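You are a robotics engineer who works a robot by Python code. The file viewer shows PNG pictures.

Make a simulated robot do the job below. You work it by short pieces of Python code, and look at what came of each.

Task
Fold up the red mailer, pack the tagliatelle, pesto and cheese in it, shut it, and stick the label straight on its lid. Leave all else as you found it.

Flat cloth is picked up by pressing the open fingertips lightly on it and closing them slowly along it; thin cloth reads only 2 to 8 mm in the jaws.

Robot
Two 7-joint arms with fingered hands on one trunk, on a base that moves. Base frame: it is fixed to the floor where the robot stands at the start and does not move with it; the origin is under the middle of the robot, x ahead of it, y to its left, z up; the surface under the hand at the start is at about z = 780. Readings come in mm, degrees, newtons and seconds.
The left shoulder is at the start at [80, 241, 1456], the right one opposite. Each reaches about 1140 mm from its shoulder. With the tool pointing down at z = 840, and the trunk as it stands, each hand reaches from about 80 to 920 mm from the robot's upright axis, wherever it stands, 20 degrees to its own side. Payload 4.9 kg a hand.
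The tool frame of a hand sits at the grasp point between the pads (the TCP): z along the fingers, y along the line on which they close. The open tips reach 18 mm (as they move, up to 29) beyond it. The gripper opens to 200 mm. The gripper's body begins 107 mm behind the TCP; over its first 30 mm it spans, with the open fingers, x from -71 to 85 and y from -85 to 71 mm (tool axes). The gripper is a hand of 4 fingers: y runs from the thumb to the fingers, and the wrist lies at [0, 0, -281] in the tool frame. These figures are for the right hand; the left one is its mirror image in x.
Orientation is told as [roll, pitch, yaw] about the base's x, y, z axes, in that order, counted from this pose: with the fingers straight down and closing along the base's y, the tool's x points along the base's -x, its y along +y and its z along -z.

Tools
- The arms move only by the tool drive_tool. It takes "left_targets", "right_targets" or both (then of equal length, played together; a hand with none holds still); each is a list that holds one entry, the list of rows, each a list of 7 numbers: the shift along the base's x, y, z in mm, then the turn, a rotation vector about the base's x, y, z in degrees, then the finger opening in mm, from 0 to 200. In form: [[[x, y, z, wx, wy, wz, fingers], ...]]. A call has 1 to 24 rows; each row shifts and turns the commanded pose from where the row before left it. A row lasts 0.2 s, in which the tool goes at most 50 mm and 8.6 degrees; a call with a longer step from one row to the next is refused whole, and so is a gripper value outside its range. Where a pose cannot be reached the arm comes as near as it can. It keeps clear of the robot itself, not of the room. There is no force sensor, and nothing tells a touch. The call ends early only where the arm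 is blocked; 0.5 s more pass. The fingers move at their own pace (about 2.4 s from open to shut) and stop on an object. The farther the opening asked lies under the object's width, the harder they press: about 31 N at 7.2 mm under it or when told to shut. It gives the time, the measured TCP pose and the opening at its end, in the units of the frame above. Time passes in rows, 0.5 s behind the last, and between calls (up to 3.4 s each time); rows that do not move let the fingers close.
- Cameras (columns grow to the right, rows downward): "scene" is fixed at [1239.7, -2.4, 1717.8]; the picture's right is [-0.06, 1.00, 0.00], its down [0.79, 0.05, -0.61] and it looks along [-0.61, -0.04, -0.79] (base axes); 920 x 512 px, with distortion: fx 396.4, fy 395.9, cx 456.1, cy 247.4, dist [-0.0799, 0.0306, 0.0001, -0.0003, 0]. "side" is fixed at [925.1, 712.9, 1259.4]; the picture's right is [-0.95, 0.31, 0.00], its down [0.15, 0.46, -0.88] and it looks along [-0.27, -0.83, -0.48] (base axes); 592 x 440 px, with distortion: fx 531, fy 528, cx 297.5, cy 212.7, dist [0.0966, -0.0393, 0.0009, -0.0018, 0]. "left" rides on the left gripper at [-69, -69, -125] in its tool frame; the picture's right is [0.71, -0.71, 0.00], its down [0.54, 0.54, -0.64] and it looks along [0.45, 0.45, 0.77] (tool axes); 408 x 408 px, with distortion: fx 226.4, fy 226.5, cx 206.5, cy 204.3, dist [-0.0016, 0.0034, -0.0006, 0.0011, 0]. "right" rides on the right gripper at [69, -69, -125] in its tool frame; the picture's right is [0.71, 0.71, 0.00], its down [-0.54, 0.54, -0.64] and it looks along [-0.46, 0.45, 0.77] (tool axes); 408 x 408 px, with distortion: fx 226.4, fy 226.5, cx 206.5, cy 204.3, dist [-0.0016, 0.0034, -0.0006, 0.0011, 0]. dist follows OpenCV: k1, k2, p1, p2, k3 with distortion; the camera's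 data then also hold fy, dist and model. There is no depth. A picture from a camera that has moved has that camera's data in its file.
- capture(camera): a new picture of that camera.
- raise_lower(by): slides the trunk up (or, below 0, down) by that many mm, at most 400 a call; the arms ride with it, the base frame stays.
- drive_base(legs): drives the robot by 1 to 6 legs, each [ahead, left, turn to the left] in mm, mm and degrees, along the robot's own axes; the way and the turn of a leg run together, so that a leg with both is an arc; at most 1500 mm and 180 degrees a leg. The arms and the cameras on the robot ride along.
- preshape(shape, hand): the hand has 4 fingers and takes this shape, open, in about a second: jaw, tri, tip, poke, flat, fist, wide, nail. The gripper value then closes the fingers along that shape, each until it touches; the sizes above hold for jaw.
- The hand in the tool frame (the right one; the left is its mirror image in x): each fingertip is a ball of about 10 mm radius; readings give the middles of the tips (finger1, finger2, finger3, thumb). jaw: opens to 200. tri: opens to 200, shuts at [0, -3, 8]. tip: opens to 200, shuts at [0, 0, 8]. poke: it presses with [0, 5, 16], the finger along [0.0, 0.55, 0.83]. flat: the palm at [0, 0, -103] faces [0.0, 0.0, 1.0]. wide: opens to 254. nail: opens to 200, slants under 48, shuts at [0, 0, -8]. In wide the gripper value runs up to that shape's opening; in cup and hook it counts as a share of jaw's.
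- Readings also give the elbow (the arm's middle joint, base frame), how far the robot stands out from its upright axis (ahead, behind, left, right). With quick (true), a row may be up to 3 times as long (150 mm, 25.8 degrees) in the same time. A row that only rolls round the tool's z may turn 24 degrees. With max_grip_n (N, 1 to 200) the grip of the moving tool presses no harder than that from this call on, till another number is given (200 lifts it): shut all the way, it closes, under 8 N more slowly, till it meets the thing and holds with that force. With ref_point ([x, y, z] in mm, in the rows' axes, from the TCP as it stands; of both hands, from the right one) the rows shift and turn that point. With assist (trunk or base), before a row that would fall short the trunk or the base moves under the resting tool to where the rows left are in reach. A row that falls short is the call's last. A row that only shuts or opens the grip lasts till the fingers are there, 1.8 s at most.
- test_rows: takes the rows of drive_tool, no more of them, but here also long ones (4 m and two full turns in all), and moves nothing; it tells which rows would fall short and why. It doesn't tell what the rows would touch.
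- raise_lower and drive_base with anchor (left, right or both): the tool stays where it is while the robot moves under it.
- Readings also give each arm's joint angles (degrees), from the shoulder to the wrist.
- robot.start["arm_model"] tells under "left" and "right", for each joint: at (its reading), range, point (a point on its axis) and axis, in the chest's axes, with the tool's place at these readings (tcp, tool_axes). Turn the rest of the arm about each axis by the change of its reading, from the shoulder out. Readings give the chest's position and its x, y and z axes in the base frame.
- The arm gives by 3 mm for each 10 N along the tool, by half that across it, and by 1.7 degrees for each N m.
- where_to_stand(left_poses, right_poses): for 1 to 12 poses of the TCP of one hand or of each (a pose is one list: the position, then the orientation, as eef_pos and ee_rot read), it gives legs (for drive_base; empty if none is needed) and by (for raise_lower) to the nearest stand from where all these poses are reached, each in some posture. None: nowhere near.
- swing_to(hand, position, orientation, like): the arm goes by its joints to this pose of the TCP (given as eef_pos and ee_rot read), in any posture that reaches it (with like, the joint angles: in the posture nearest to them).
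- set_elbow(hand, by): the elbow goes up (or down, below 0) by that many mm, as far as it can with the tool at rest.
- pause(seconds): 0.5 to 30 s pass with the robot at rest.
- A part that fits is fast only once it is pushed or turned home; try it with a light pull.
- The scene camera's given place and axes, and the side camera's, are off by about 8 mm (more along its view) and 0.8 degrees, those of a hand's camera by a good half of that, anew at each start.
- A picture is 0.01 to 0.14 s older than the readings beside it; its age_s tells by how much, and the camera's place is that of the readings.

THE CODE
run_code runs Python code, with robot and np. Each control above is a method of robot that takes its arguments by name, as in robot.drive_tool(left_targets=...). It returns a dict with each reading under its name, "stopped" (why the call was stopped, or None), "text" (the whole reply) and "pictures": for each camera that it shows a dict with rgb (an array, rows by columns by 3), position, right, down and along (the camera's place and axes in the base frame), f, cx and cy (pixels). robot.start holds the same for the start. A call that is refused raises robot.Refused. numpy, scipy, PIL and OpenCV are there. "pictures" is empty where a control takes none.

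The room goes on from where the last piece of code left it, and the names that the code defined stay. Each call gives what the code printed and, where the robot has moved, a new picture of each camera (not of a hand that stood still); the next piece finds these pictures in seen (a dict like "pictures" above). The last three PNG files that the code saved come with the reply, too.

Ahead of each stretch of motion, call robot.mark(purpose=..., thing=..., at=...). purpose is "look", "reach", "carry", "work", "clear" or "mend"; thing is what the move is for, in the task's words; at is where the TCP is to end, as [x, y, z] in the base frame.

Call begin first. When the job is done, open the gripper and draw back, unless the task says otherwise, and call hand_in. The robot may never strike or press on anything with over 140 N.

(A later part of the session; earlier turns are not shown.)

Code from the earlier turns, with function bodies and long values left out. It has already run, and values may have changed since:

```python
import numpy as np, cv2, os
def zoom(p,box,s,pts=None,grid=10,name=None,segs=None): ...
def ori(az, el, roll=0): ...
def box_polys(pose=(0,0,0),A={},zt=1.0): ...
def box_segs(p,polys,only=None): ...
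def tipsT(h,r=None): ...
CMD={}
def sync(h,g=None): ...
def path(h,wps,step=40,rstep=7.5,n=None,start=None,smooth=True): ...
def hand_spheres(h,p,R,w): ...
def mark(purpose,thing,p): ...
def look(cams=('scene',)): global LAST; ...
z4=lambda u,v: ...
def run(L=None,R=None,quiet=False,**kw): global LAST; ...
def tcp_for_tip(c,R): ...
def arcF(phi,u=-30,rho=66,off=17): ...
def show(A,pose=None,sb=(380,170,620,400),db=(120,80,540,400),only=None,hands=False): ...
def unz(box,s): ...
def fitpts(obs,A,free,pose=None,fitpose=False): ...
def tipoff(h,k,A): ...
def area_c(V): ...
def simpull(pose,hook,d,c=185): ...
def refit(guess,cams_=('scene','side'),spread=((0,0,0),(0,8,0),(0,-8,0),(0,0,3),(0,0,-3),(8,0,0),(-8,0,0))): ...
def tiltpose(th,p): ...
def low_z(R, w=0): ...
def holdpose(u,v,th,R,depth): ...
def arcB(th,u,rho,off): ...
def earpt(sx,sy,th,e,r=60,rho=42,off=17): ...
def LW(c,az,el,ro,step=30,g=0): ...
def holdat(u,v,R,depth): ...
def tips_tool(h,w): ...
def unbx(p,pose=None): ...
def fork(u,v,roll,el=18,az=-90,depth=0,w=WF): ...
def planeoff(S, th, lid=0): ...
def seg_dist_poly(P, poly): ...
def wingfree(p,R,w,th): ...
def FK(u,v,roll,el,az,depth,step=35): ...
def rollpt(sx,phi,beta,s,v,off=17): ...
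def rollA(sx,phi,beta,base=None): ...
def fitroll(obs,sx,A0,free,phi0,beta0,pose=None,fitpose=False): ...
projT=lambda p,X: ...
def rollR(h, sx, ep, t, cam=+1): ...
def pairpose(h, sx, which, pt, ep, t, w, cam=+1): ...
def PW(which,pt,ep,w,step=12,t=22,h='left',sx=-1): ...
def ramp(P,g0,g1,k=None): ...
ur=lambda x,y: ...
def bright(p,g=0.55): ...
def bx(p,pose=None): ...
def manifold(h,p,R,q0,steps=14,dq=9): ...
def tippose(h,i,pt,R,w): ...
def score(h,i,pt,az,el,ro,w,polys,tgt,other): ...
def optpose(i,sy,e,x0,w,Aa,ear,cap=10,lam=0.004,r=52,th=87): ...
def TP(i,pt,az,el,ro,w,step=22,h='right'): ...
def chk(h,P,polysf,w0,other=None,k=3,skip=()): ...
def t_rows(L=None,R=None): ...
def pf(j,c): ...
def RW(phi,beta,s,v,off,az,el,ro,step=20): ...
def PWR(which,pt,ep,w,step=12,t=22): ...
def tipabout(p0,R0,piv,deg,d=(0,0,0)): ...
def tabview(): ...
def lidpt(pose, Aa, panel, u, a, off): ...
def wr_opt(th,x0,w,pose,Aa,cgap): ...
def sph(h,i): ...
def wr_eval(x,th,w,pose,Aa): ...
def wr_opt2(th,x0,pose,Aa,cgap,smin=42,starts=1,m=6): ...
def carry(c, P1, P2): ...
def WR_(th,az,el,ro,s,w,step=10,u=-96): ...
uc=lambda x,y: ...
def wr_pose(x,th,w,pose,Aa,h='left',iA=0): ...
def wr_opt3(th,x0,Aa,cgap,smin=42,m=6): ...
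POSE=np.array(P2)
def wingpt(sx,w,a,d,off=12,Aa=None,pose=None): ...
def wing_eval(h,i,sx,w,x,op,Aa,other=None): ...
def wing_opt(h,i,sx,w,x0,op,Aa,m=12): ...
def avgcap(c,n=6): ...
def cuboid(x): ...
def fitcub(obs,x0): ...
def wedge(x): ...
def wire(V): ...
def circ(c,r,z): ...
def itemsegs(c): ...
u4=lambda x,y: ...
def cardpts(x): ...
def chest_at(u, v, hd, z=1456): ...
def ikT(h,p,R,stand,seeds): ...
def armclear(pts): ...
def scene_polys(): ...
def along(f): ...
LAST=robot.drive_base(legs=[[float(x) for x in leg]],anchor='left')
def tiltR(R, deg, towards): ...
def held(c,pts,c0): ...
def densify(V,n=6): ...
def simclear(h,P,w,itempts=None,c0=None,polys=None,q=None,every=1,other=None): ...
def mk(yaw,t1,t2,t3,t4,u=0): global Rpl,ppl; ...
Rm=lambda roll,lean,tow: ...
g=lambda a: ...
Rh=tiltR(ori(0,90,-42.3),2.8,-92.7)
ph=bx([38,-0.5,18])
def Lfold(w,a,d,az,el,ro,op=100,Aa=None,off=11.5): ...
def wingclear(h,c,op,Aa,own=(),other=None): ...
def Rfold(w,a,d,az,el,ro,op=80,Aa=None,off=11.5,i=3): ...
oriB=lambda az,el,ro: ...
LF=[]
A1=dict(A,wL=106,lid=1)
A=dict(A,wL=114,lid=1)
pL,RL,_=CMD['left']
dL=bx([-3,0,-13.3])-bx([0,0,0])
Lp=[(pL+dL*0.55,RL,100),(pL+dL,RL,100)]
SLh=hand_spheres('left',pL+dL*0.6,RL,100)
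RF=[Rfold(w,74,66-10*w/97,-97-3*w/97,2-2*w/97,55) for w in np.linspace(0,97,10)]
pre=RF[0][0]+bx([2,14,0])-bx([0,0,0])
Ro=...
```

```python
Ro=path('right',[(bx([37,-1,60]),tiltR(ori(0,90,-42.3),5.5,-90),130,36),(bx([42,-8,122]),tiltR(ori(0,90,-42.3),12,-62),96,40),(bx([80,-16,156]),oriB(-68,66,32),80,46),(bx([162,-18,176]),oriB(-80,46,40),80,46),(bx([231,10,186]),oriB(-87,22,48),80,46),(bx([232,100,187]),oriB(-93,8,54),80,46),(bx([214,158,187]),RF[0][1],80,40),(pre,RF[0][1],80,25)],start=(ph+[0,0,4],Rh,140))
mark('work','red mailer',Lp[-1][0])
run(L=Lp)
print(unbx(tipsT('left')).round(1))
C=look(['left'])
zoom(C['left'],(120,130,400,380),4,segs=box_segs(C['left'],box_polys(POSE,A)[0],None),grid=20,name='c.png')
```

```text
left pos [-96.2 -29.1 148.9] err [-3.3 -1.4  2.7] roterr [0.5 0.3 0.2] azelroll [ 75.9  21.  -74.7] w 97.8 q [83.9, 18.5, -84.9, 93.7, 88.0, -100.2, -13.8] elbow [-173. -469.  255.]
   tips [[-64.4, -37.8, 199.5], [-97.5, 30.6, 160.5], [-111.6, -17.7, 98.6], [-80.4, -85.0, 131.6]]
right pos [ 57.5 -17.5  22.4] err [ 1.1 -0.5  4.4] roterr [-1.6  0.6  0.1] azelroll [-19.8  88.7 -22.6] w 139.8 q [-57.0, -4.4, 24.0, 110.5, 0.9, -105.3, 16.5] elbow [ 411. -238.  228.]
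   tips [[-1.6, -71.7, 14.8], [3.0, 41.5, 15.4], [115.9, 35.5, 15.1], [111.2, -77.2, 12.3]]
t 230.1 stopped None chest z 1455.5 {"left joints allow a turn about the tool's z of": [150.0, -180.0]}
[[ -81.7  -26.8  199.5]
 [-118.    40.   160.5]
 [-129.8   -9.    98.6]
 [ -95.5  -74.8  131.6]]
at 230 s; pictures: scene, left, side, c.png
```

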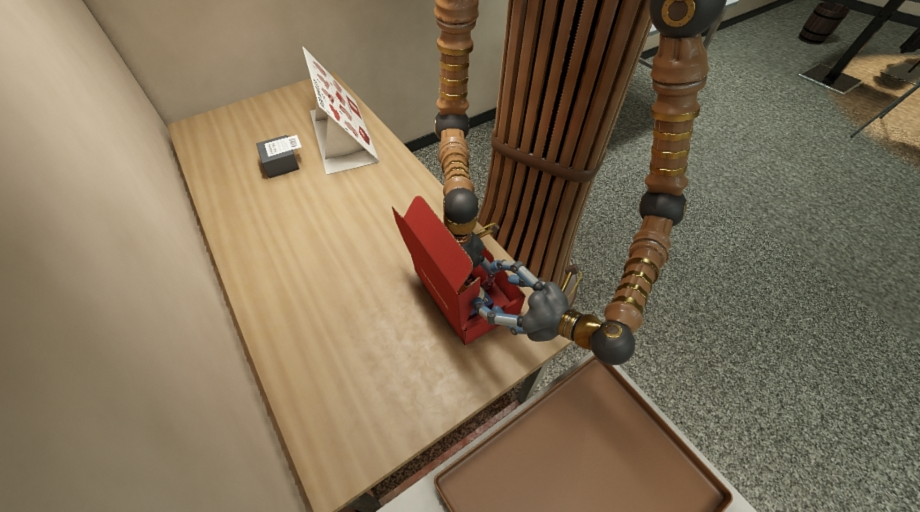

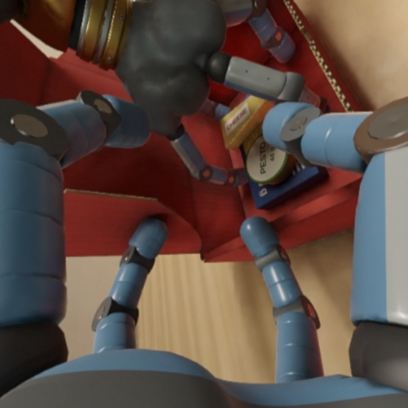

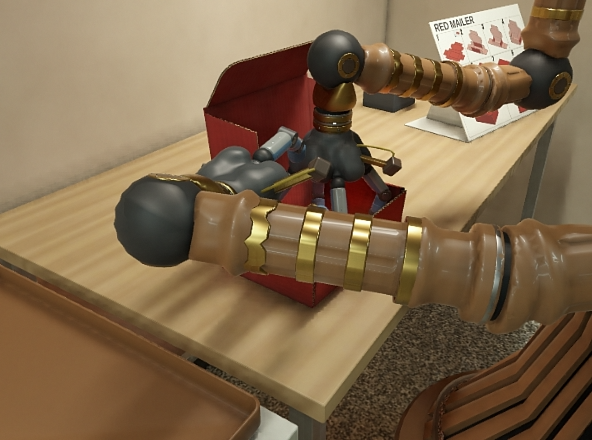

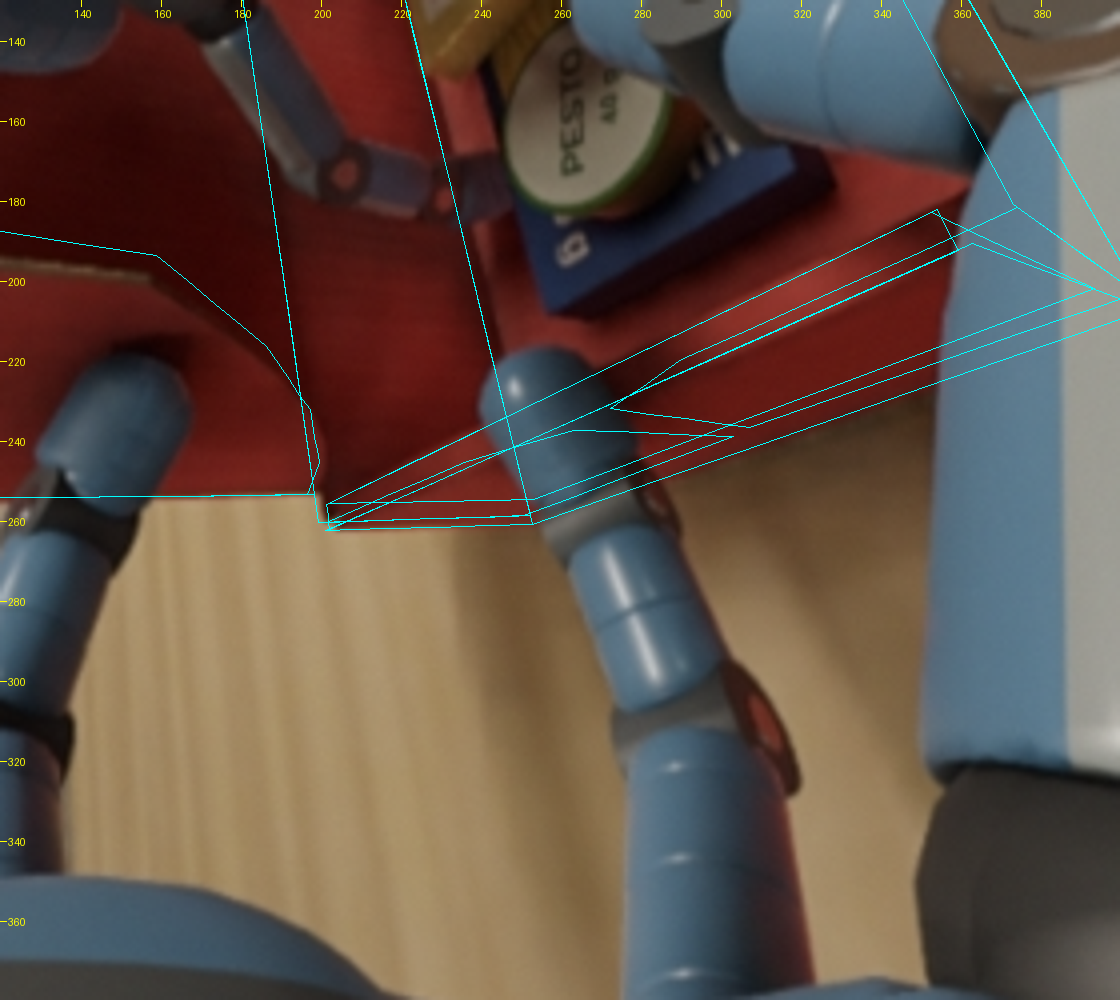

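```python
im0=robot.capture(camera='left')['pictures']['left']['rgb'].astype(float)
mark('reach','red mailer',pre)
run(R=Ro[:7],quiet=True)
C=look(['scene','side','left'])
im1=C['left']['rgb'].astype(float)
d=np.abs(im0-im1)[245:275,180:260].mean(); print('diff',d)
if d<8 and not LAST['stopped']:
    run(R=Ro[7:])
    C=look(['scene','side','left','right'])
A=dict(A,wL=106,lid=-2)
show(A,POSE,sb=(340,150,560,370),db=(150,10,450,310),hands=True)
```

```text
diff 7.884027777777778
left pos [-94.8 -28.3 152.9] err [-1.9 -0.6  6.7] roterr [0.7 0.7 0. ] azelroll [ 76.   21.3 -74.4] w 98.6 q [83.9, 18.6, -84.9, 94.2, 88.0, -100.2, -13.5] elbow [-174. -471.  252.]
   tips [[-62.7, -37.2, 203.3], [-94.7, 30.7, 164.4], [-111.8, -15.8, 97.4], [-79.3, -84.2, 135.3]]
right pos [216.2 133.6 183.9] err [-0.3  0.2 -3.3] roterr [-0.4  0.   0. ] azelroll [-94.4   1.9  55.3] w 80.5 q [-61.1, -31.0, 64.4, 96.3, 118.2, -72.3, -41.8] elbow [ 630. -228.  284.]
   tips [[209.4, 104.5, 224.2], [204.2, 173.0, 211.5], [207.4, 161.4, 142.0], [213.1, 92.2, 155.0]]
t 235.9 stopped None chest z 1455.3 {"right joints allow a turn about the tool's z of": [240.0, -130.0]}
at 236 s; pictures: scene, right, left, side, a.png, b.png, c.png
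```

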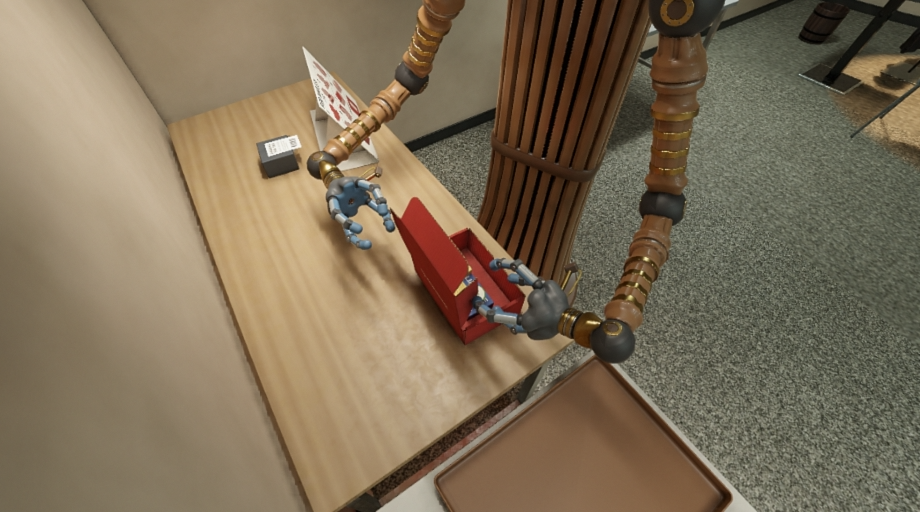

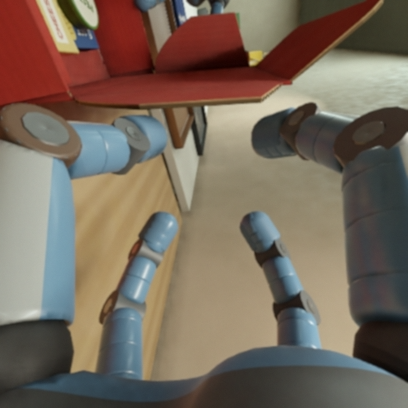

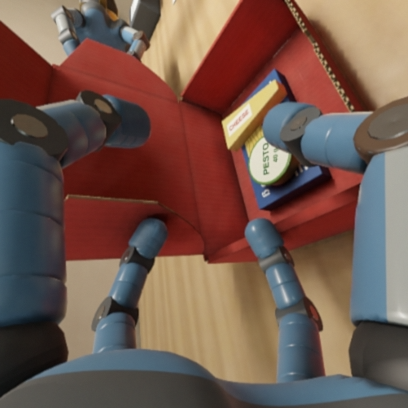

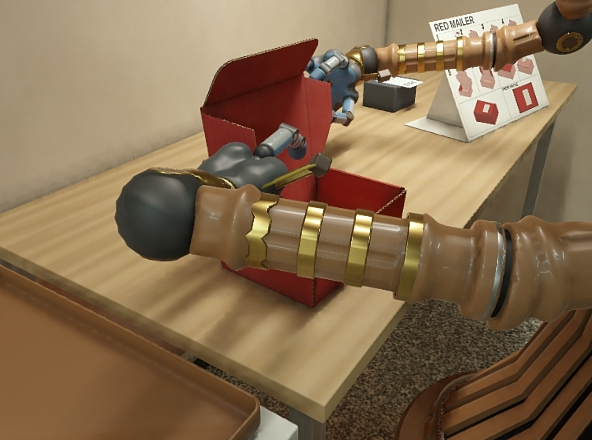

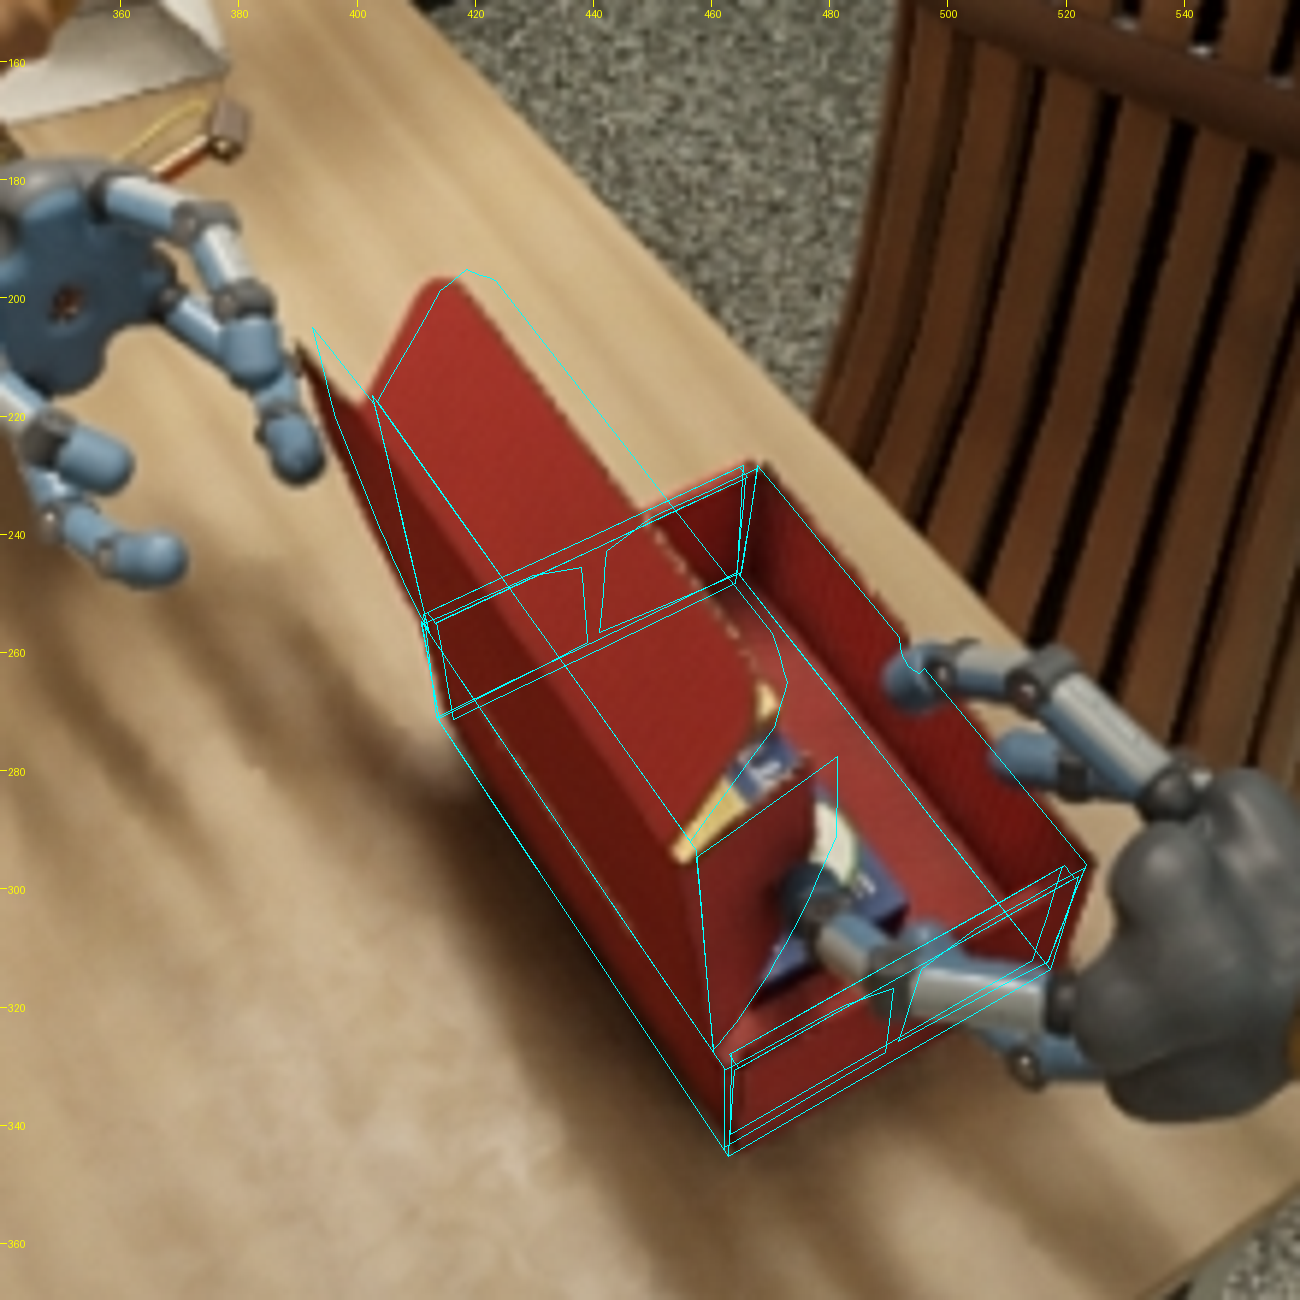

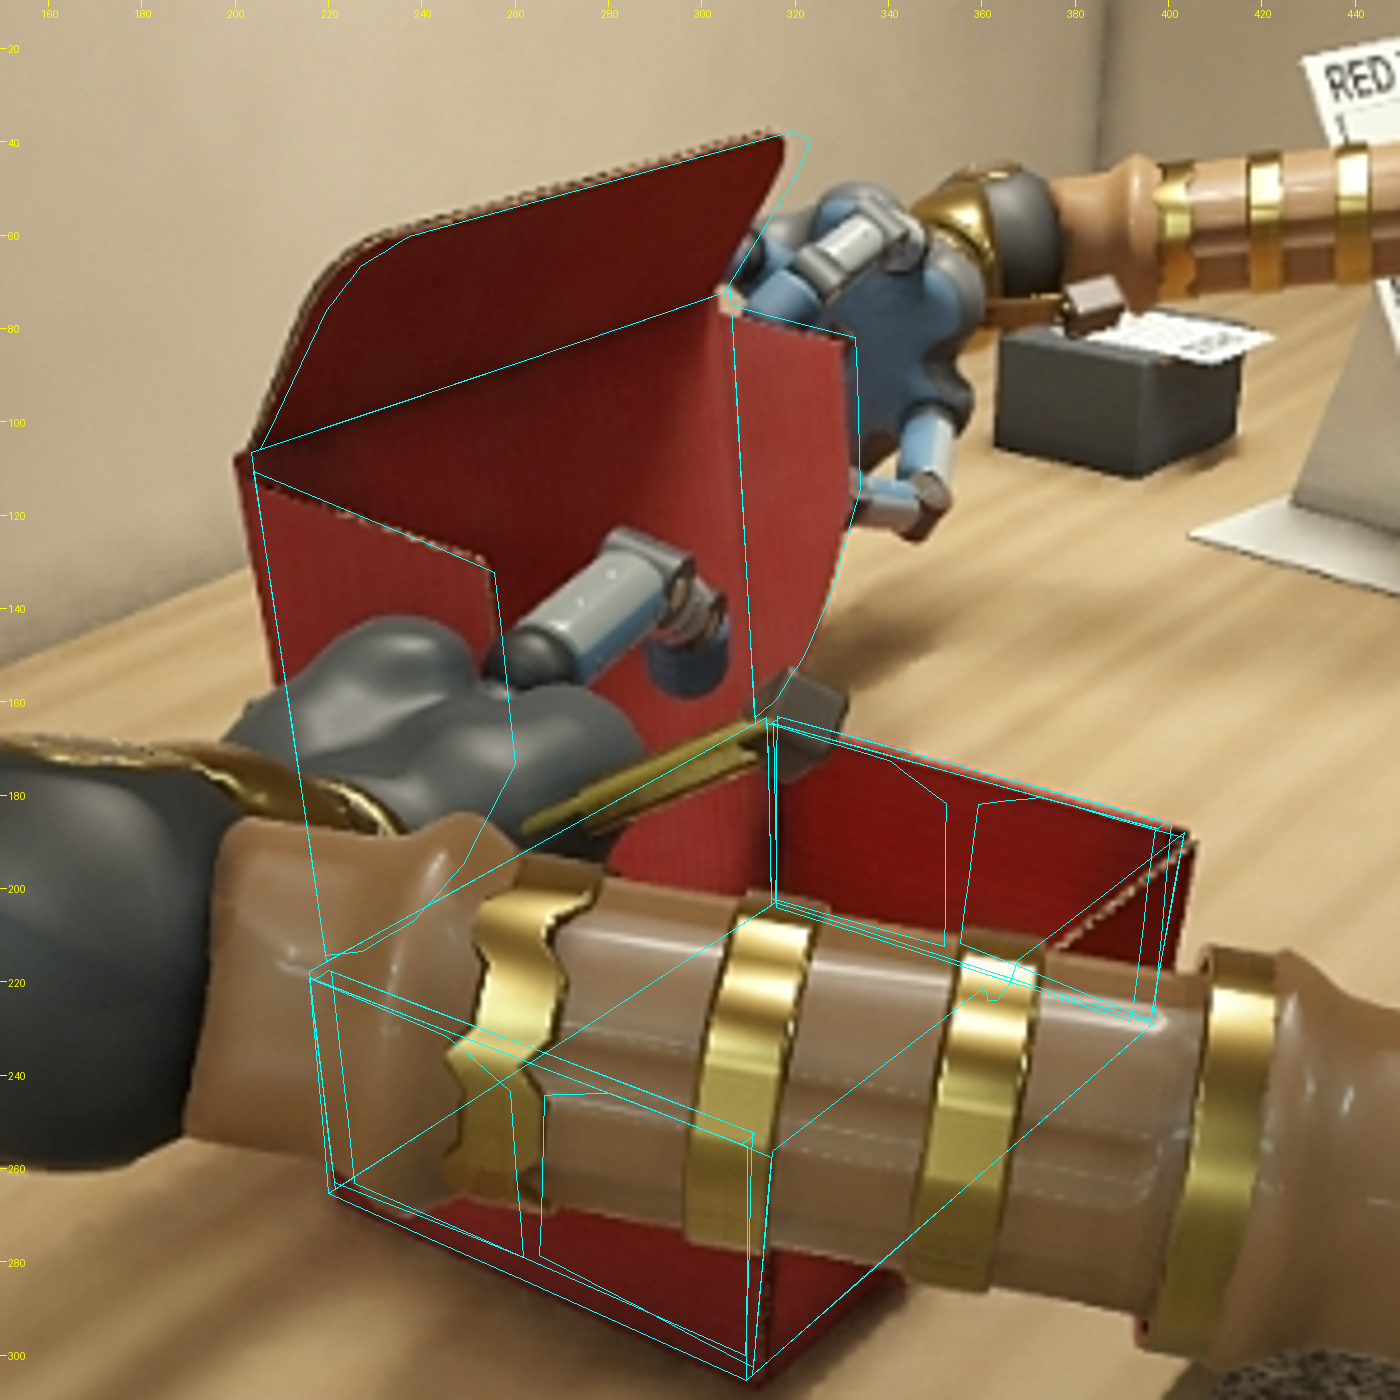

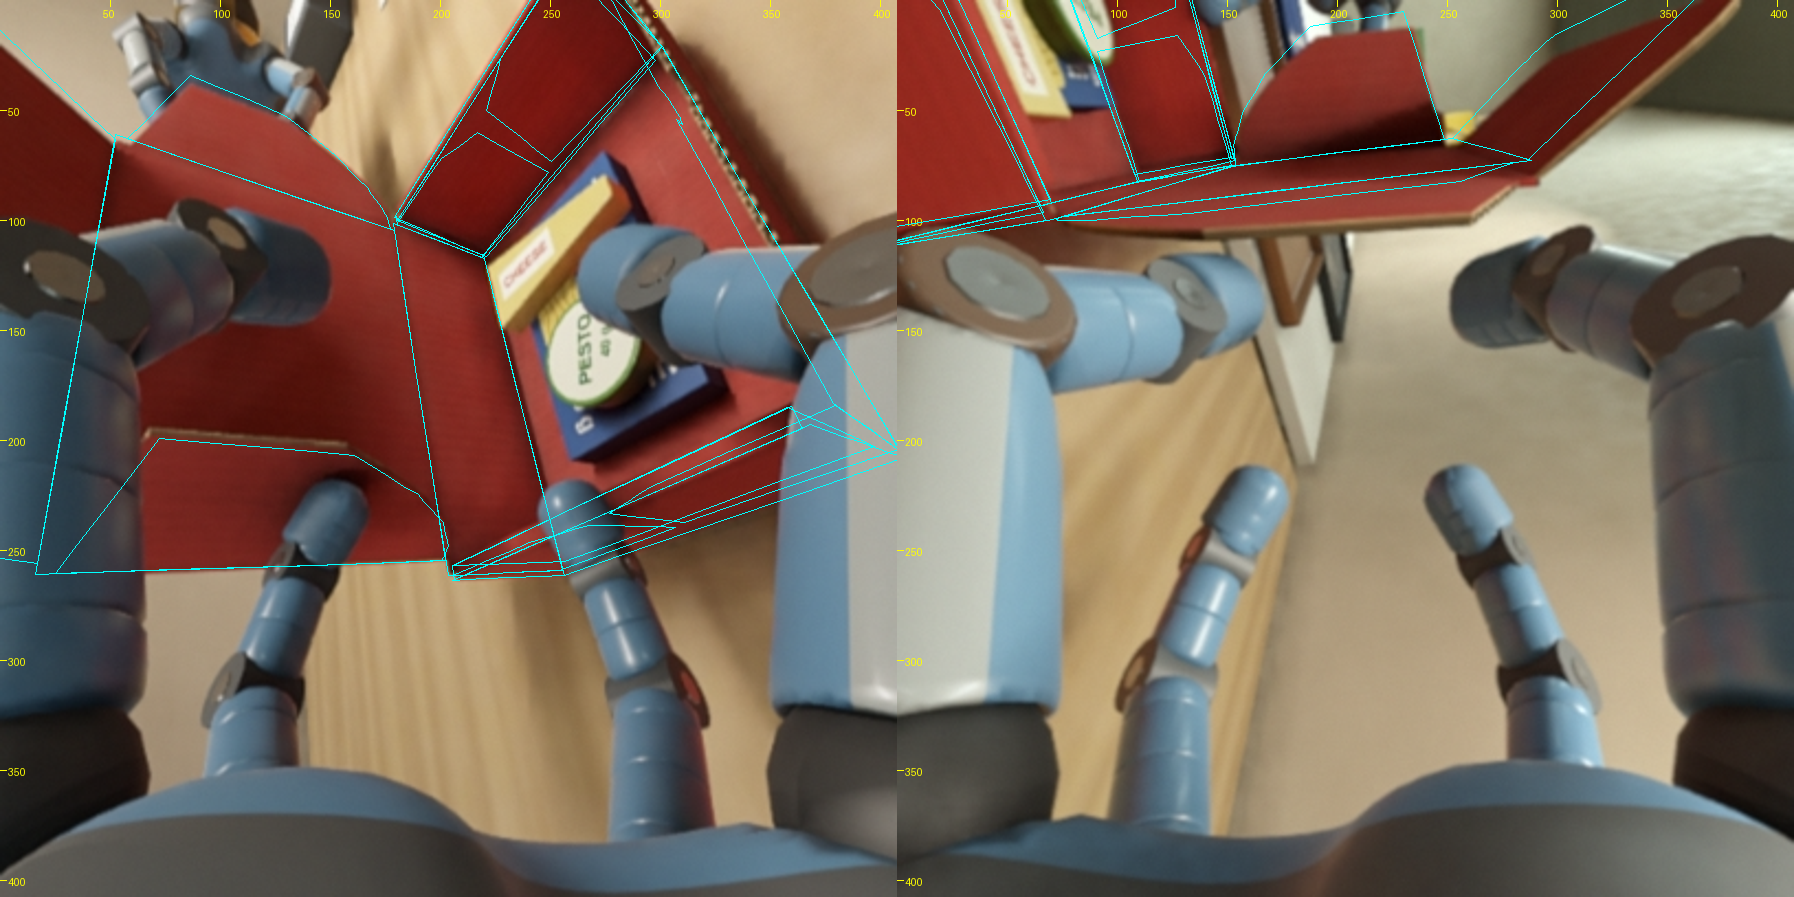

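```python
obs=[('scene','wR',(196,305),np.array([389.8,207.3])),('side','lid',(-121,337.5),np.array([200,107])),('left','wL',(-196,305),np.array([67.5,195.5])),('left','wL',(-196,245),np.array([157,202])),
('left','wR',(196,305),np.array([87,38])),('right','wR',(196,305),np.array([260,100])),('right','wR',(196,245),np.array([139,106])),('right','lid',(121,337.5),np.array([291,83])),('side','wR',(196,305),np.array([330.5,82.5])),
('left','lid',(-121,170),np.array([203,254.5])),('scene','F',(-129,-169),np.array([525,296])),('scene','F',(129,-169),np.array([468.8,227.8])),('side','F',(129,-169),np.array([405.7,189.5])),('side','base',(-132,-86),np.array([311.5,307]))]
A1,P1=fitpts(obs,A,['lid','wL','wR','F'],fitpose=True)
print(unbx(tipsT('left')).round(1),unbx(tipsT('right')).round(1))
```

```text
{'lid': -4.4, 'wL': 110.5, 'wR': 2.1, 'F': 83.0} [ 18.3 -16.   -2.1] [ 0.2 -0.8  0.5 -0.3  0.2  0.1 -1.4  0.1 -1.2  1.5 -4.4 -1.  -2.9  0.7 -4.1 -0.1 -1.2 -0.7  0.3  0.2  0.1 -1.3  0.  -0.  -0.  -0.8 -0.2 -1.2]
[[ -80.   -26.2  203.3]
 [-115.1   40.2  164.4]
 [-130.1   -7.    97.4]
 [ -94.5  -73.9  135.3]] [[185.2 127.9 224.2]
 [176.9 196.1 211.5]
 [180.5 184.7 142. ]
 [189.4 115.8 155. ]]
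at 236 s; pictures: none, as the robot has not moved
```

```python
POSE=np.array([18.4,-15.6,-2.4]); A=dict(A,lid=-4.4,wL=110.5,wR=2.1,F=83.5)
pL,RL,_=CMD['left']
Lp2=[(pL+[0,0,-5],RL,100)]
sync('right',80)
RF=[]
for w in np.linspace(0,98,10):
    s=w/98; RF.append(Rfold(w,74,65-9*s,-97-3*s,2-2*s,55,Aa=dict(A,lid=-4.4+5.4*min(1,s*1.6))))
RF[-1]=RF[-1]
print([unbx(c[0]).round().tolist() for c in RF])
print([wingclear('right',c,80,dict(A,lid=1,wR=w))[:4] for c,w in zip(RF[-3:],(76,87,98))])
mark('work','red mailer',RF[-1][0])
run(L=Lp2+[Lp2[0]]*5,R=RF[:6])
print(unbx(tipsT('left')).round(1),unbx(tipsT('right')).round(1))
C=look(['scene','side','left','right'])
show(dict(A,wR=54,lid=0.5),POSE,sb=(360,150,560,370),db=(150,10,450,310),hands=True)
```

```text
[[188.0, 150.0, 186.0], [188.0, 137.0, 187.0], [185.0, 124.0, 188.0], [181.0, 111.0, 189.0], [175.0, 100.0, 189.0], [167.0, 90.0, 188.0], [157.0, 83.0, 188.0], [147.0, 78.0, 188.0], [136.0, 76.0, 188.0], [125.0, 75.0, 188.0]]
[[('wR3', 0), ('wR0', 0), ('lid2', 9), ('wR2', 9)], [('wR0', -2), ('wR3', 0), ('wR2', 1), ('lid2', 1)], [('wR0', -4), ('wR3', 0), ('lid2', 0), ('wR2', 3)]]
left pos [-94.9 -28.8 149.6] err [-1.9 -1.1  8.4] roterr [1.  0.9 0.1] azelroll [ 75.8  21.5 -74.1] w 98.3 q [84.1, 18.5, -85.0, 94.1, 87.7, -100.2, -14.0] elbow [-175. -472.  256.]
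   tips [[-62.6, -37.9, 199.8], [-96.0, 29.5, 160.7], [-110.4, -16.2, 97.3], [-79.4, -84.6, 131.7]]
right pos [190.2  67.5 191.2] err [ 1.7 -0.4  2.8] roterr [ 0.6  0.1 -0.1] azelroll [-96.1   0.9  54.4] w 79.8 q [-52.2, -33.6, 51.5, 103.7, 118.1, -68.6, -43.7] elbow [ 641. -269.  288.]
   tips [[185.1, 37.6, 231.2], [177.6, 106.1, 219.6], [179.7, 95.6, 149.9], [187.0, 28.7, 163.1]]
t 237.6 stopped None chest z 1455.5 {"left joints allow a turn about the tool's z of": [150.0, -180.0], "right joints allow a turn about the tool's z of": [240.0, -130.0]}
[[ -80.   -25.6  199.8]
 [-116.2   40.2  160.7]
 [-128.7   -6.    97.3]
 [ -94.8  -73.   131.7]] [[164.3  60.1 231.2]
 [154.  128.2 219.6]
 [156.5 117.9 149.9]
 [166.6  51.3 163.1]]
at 238 s; pictures: scene, right, side, a.png, b.png, c.png
```

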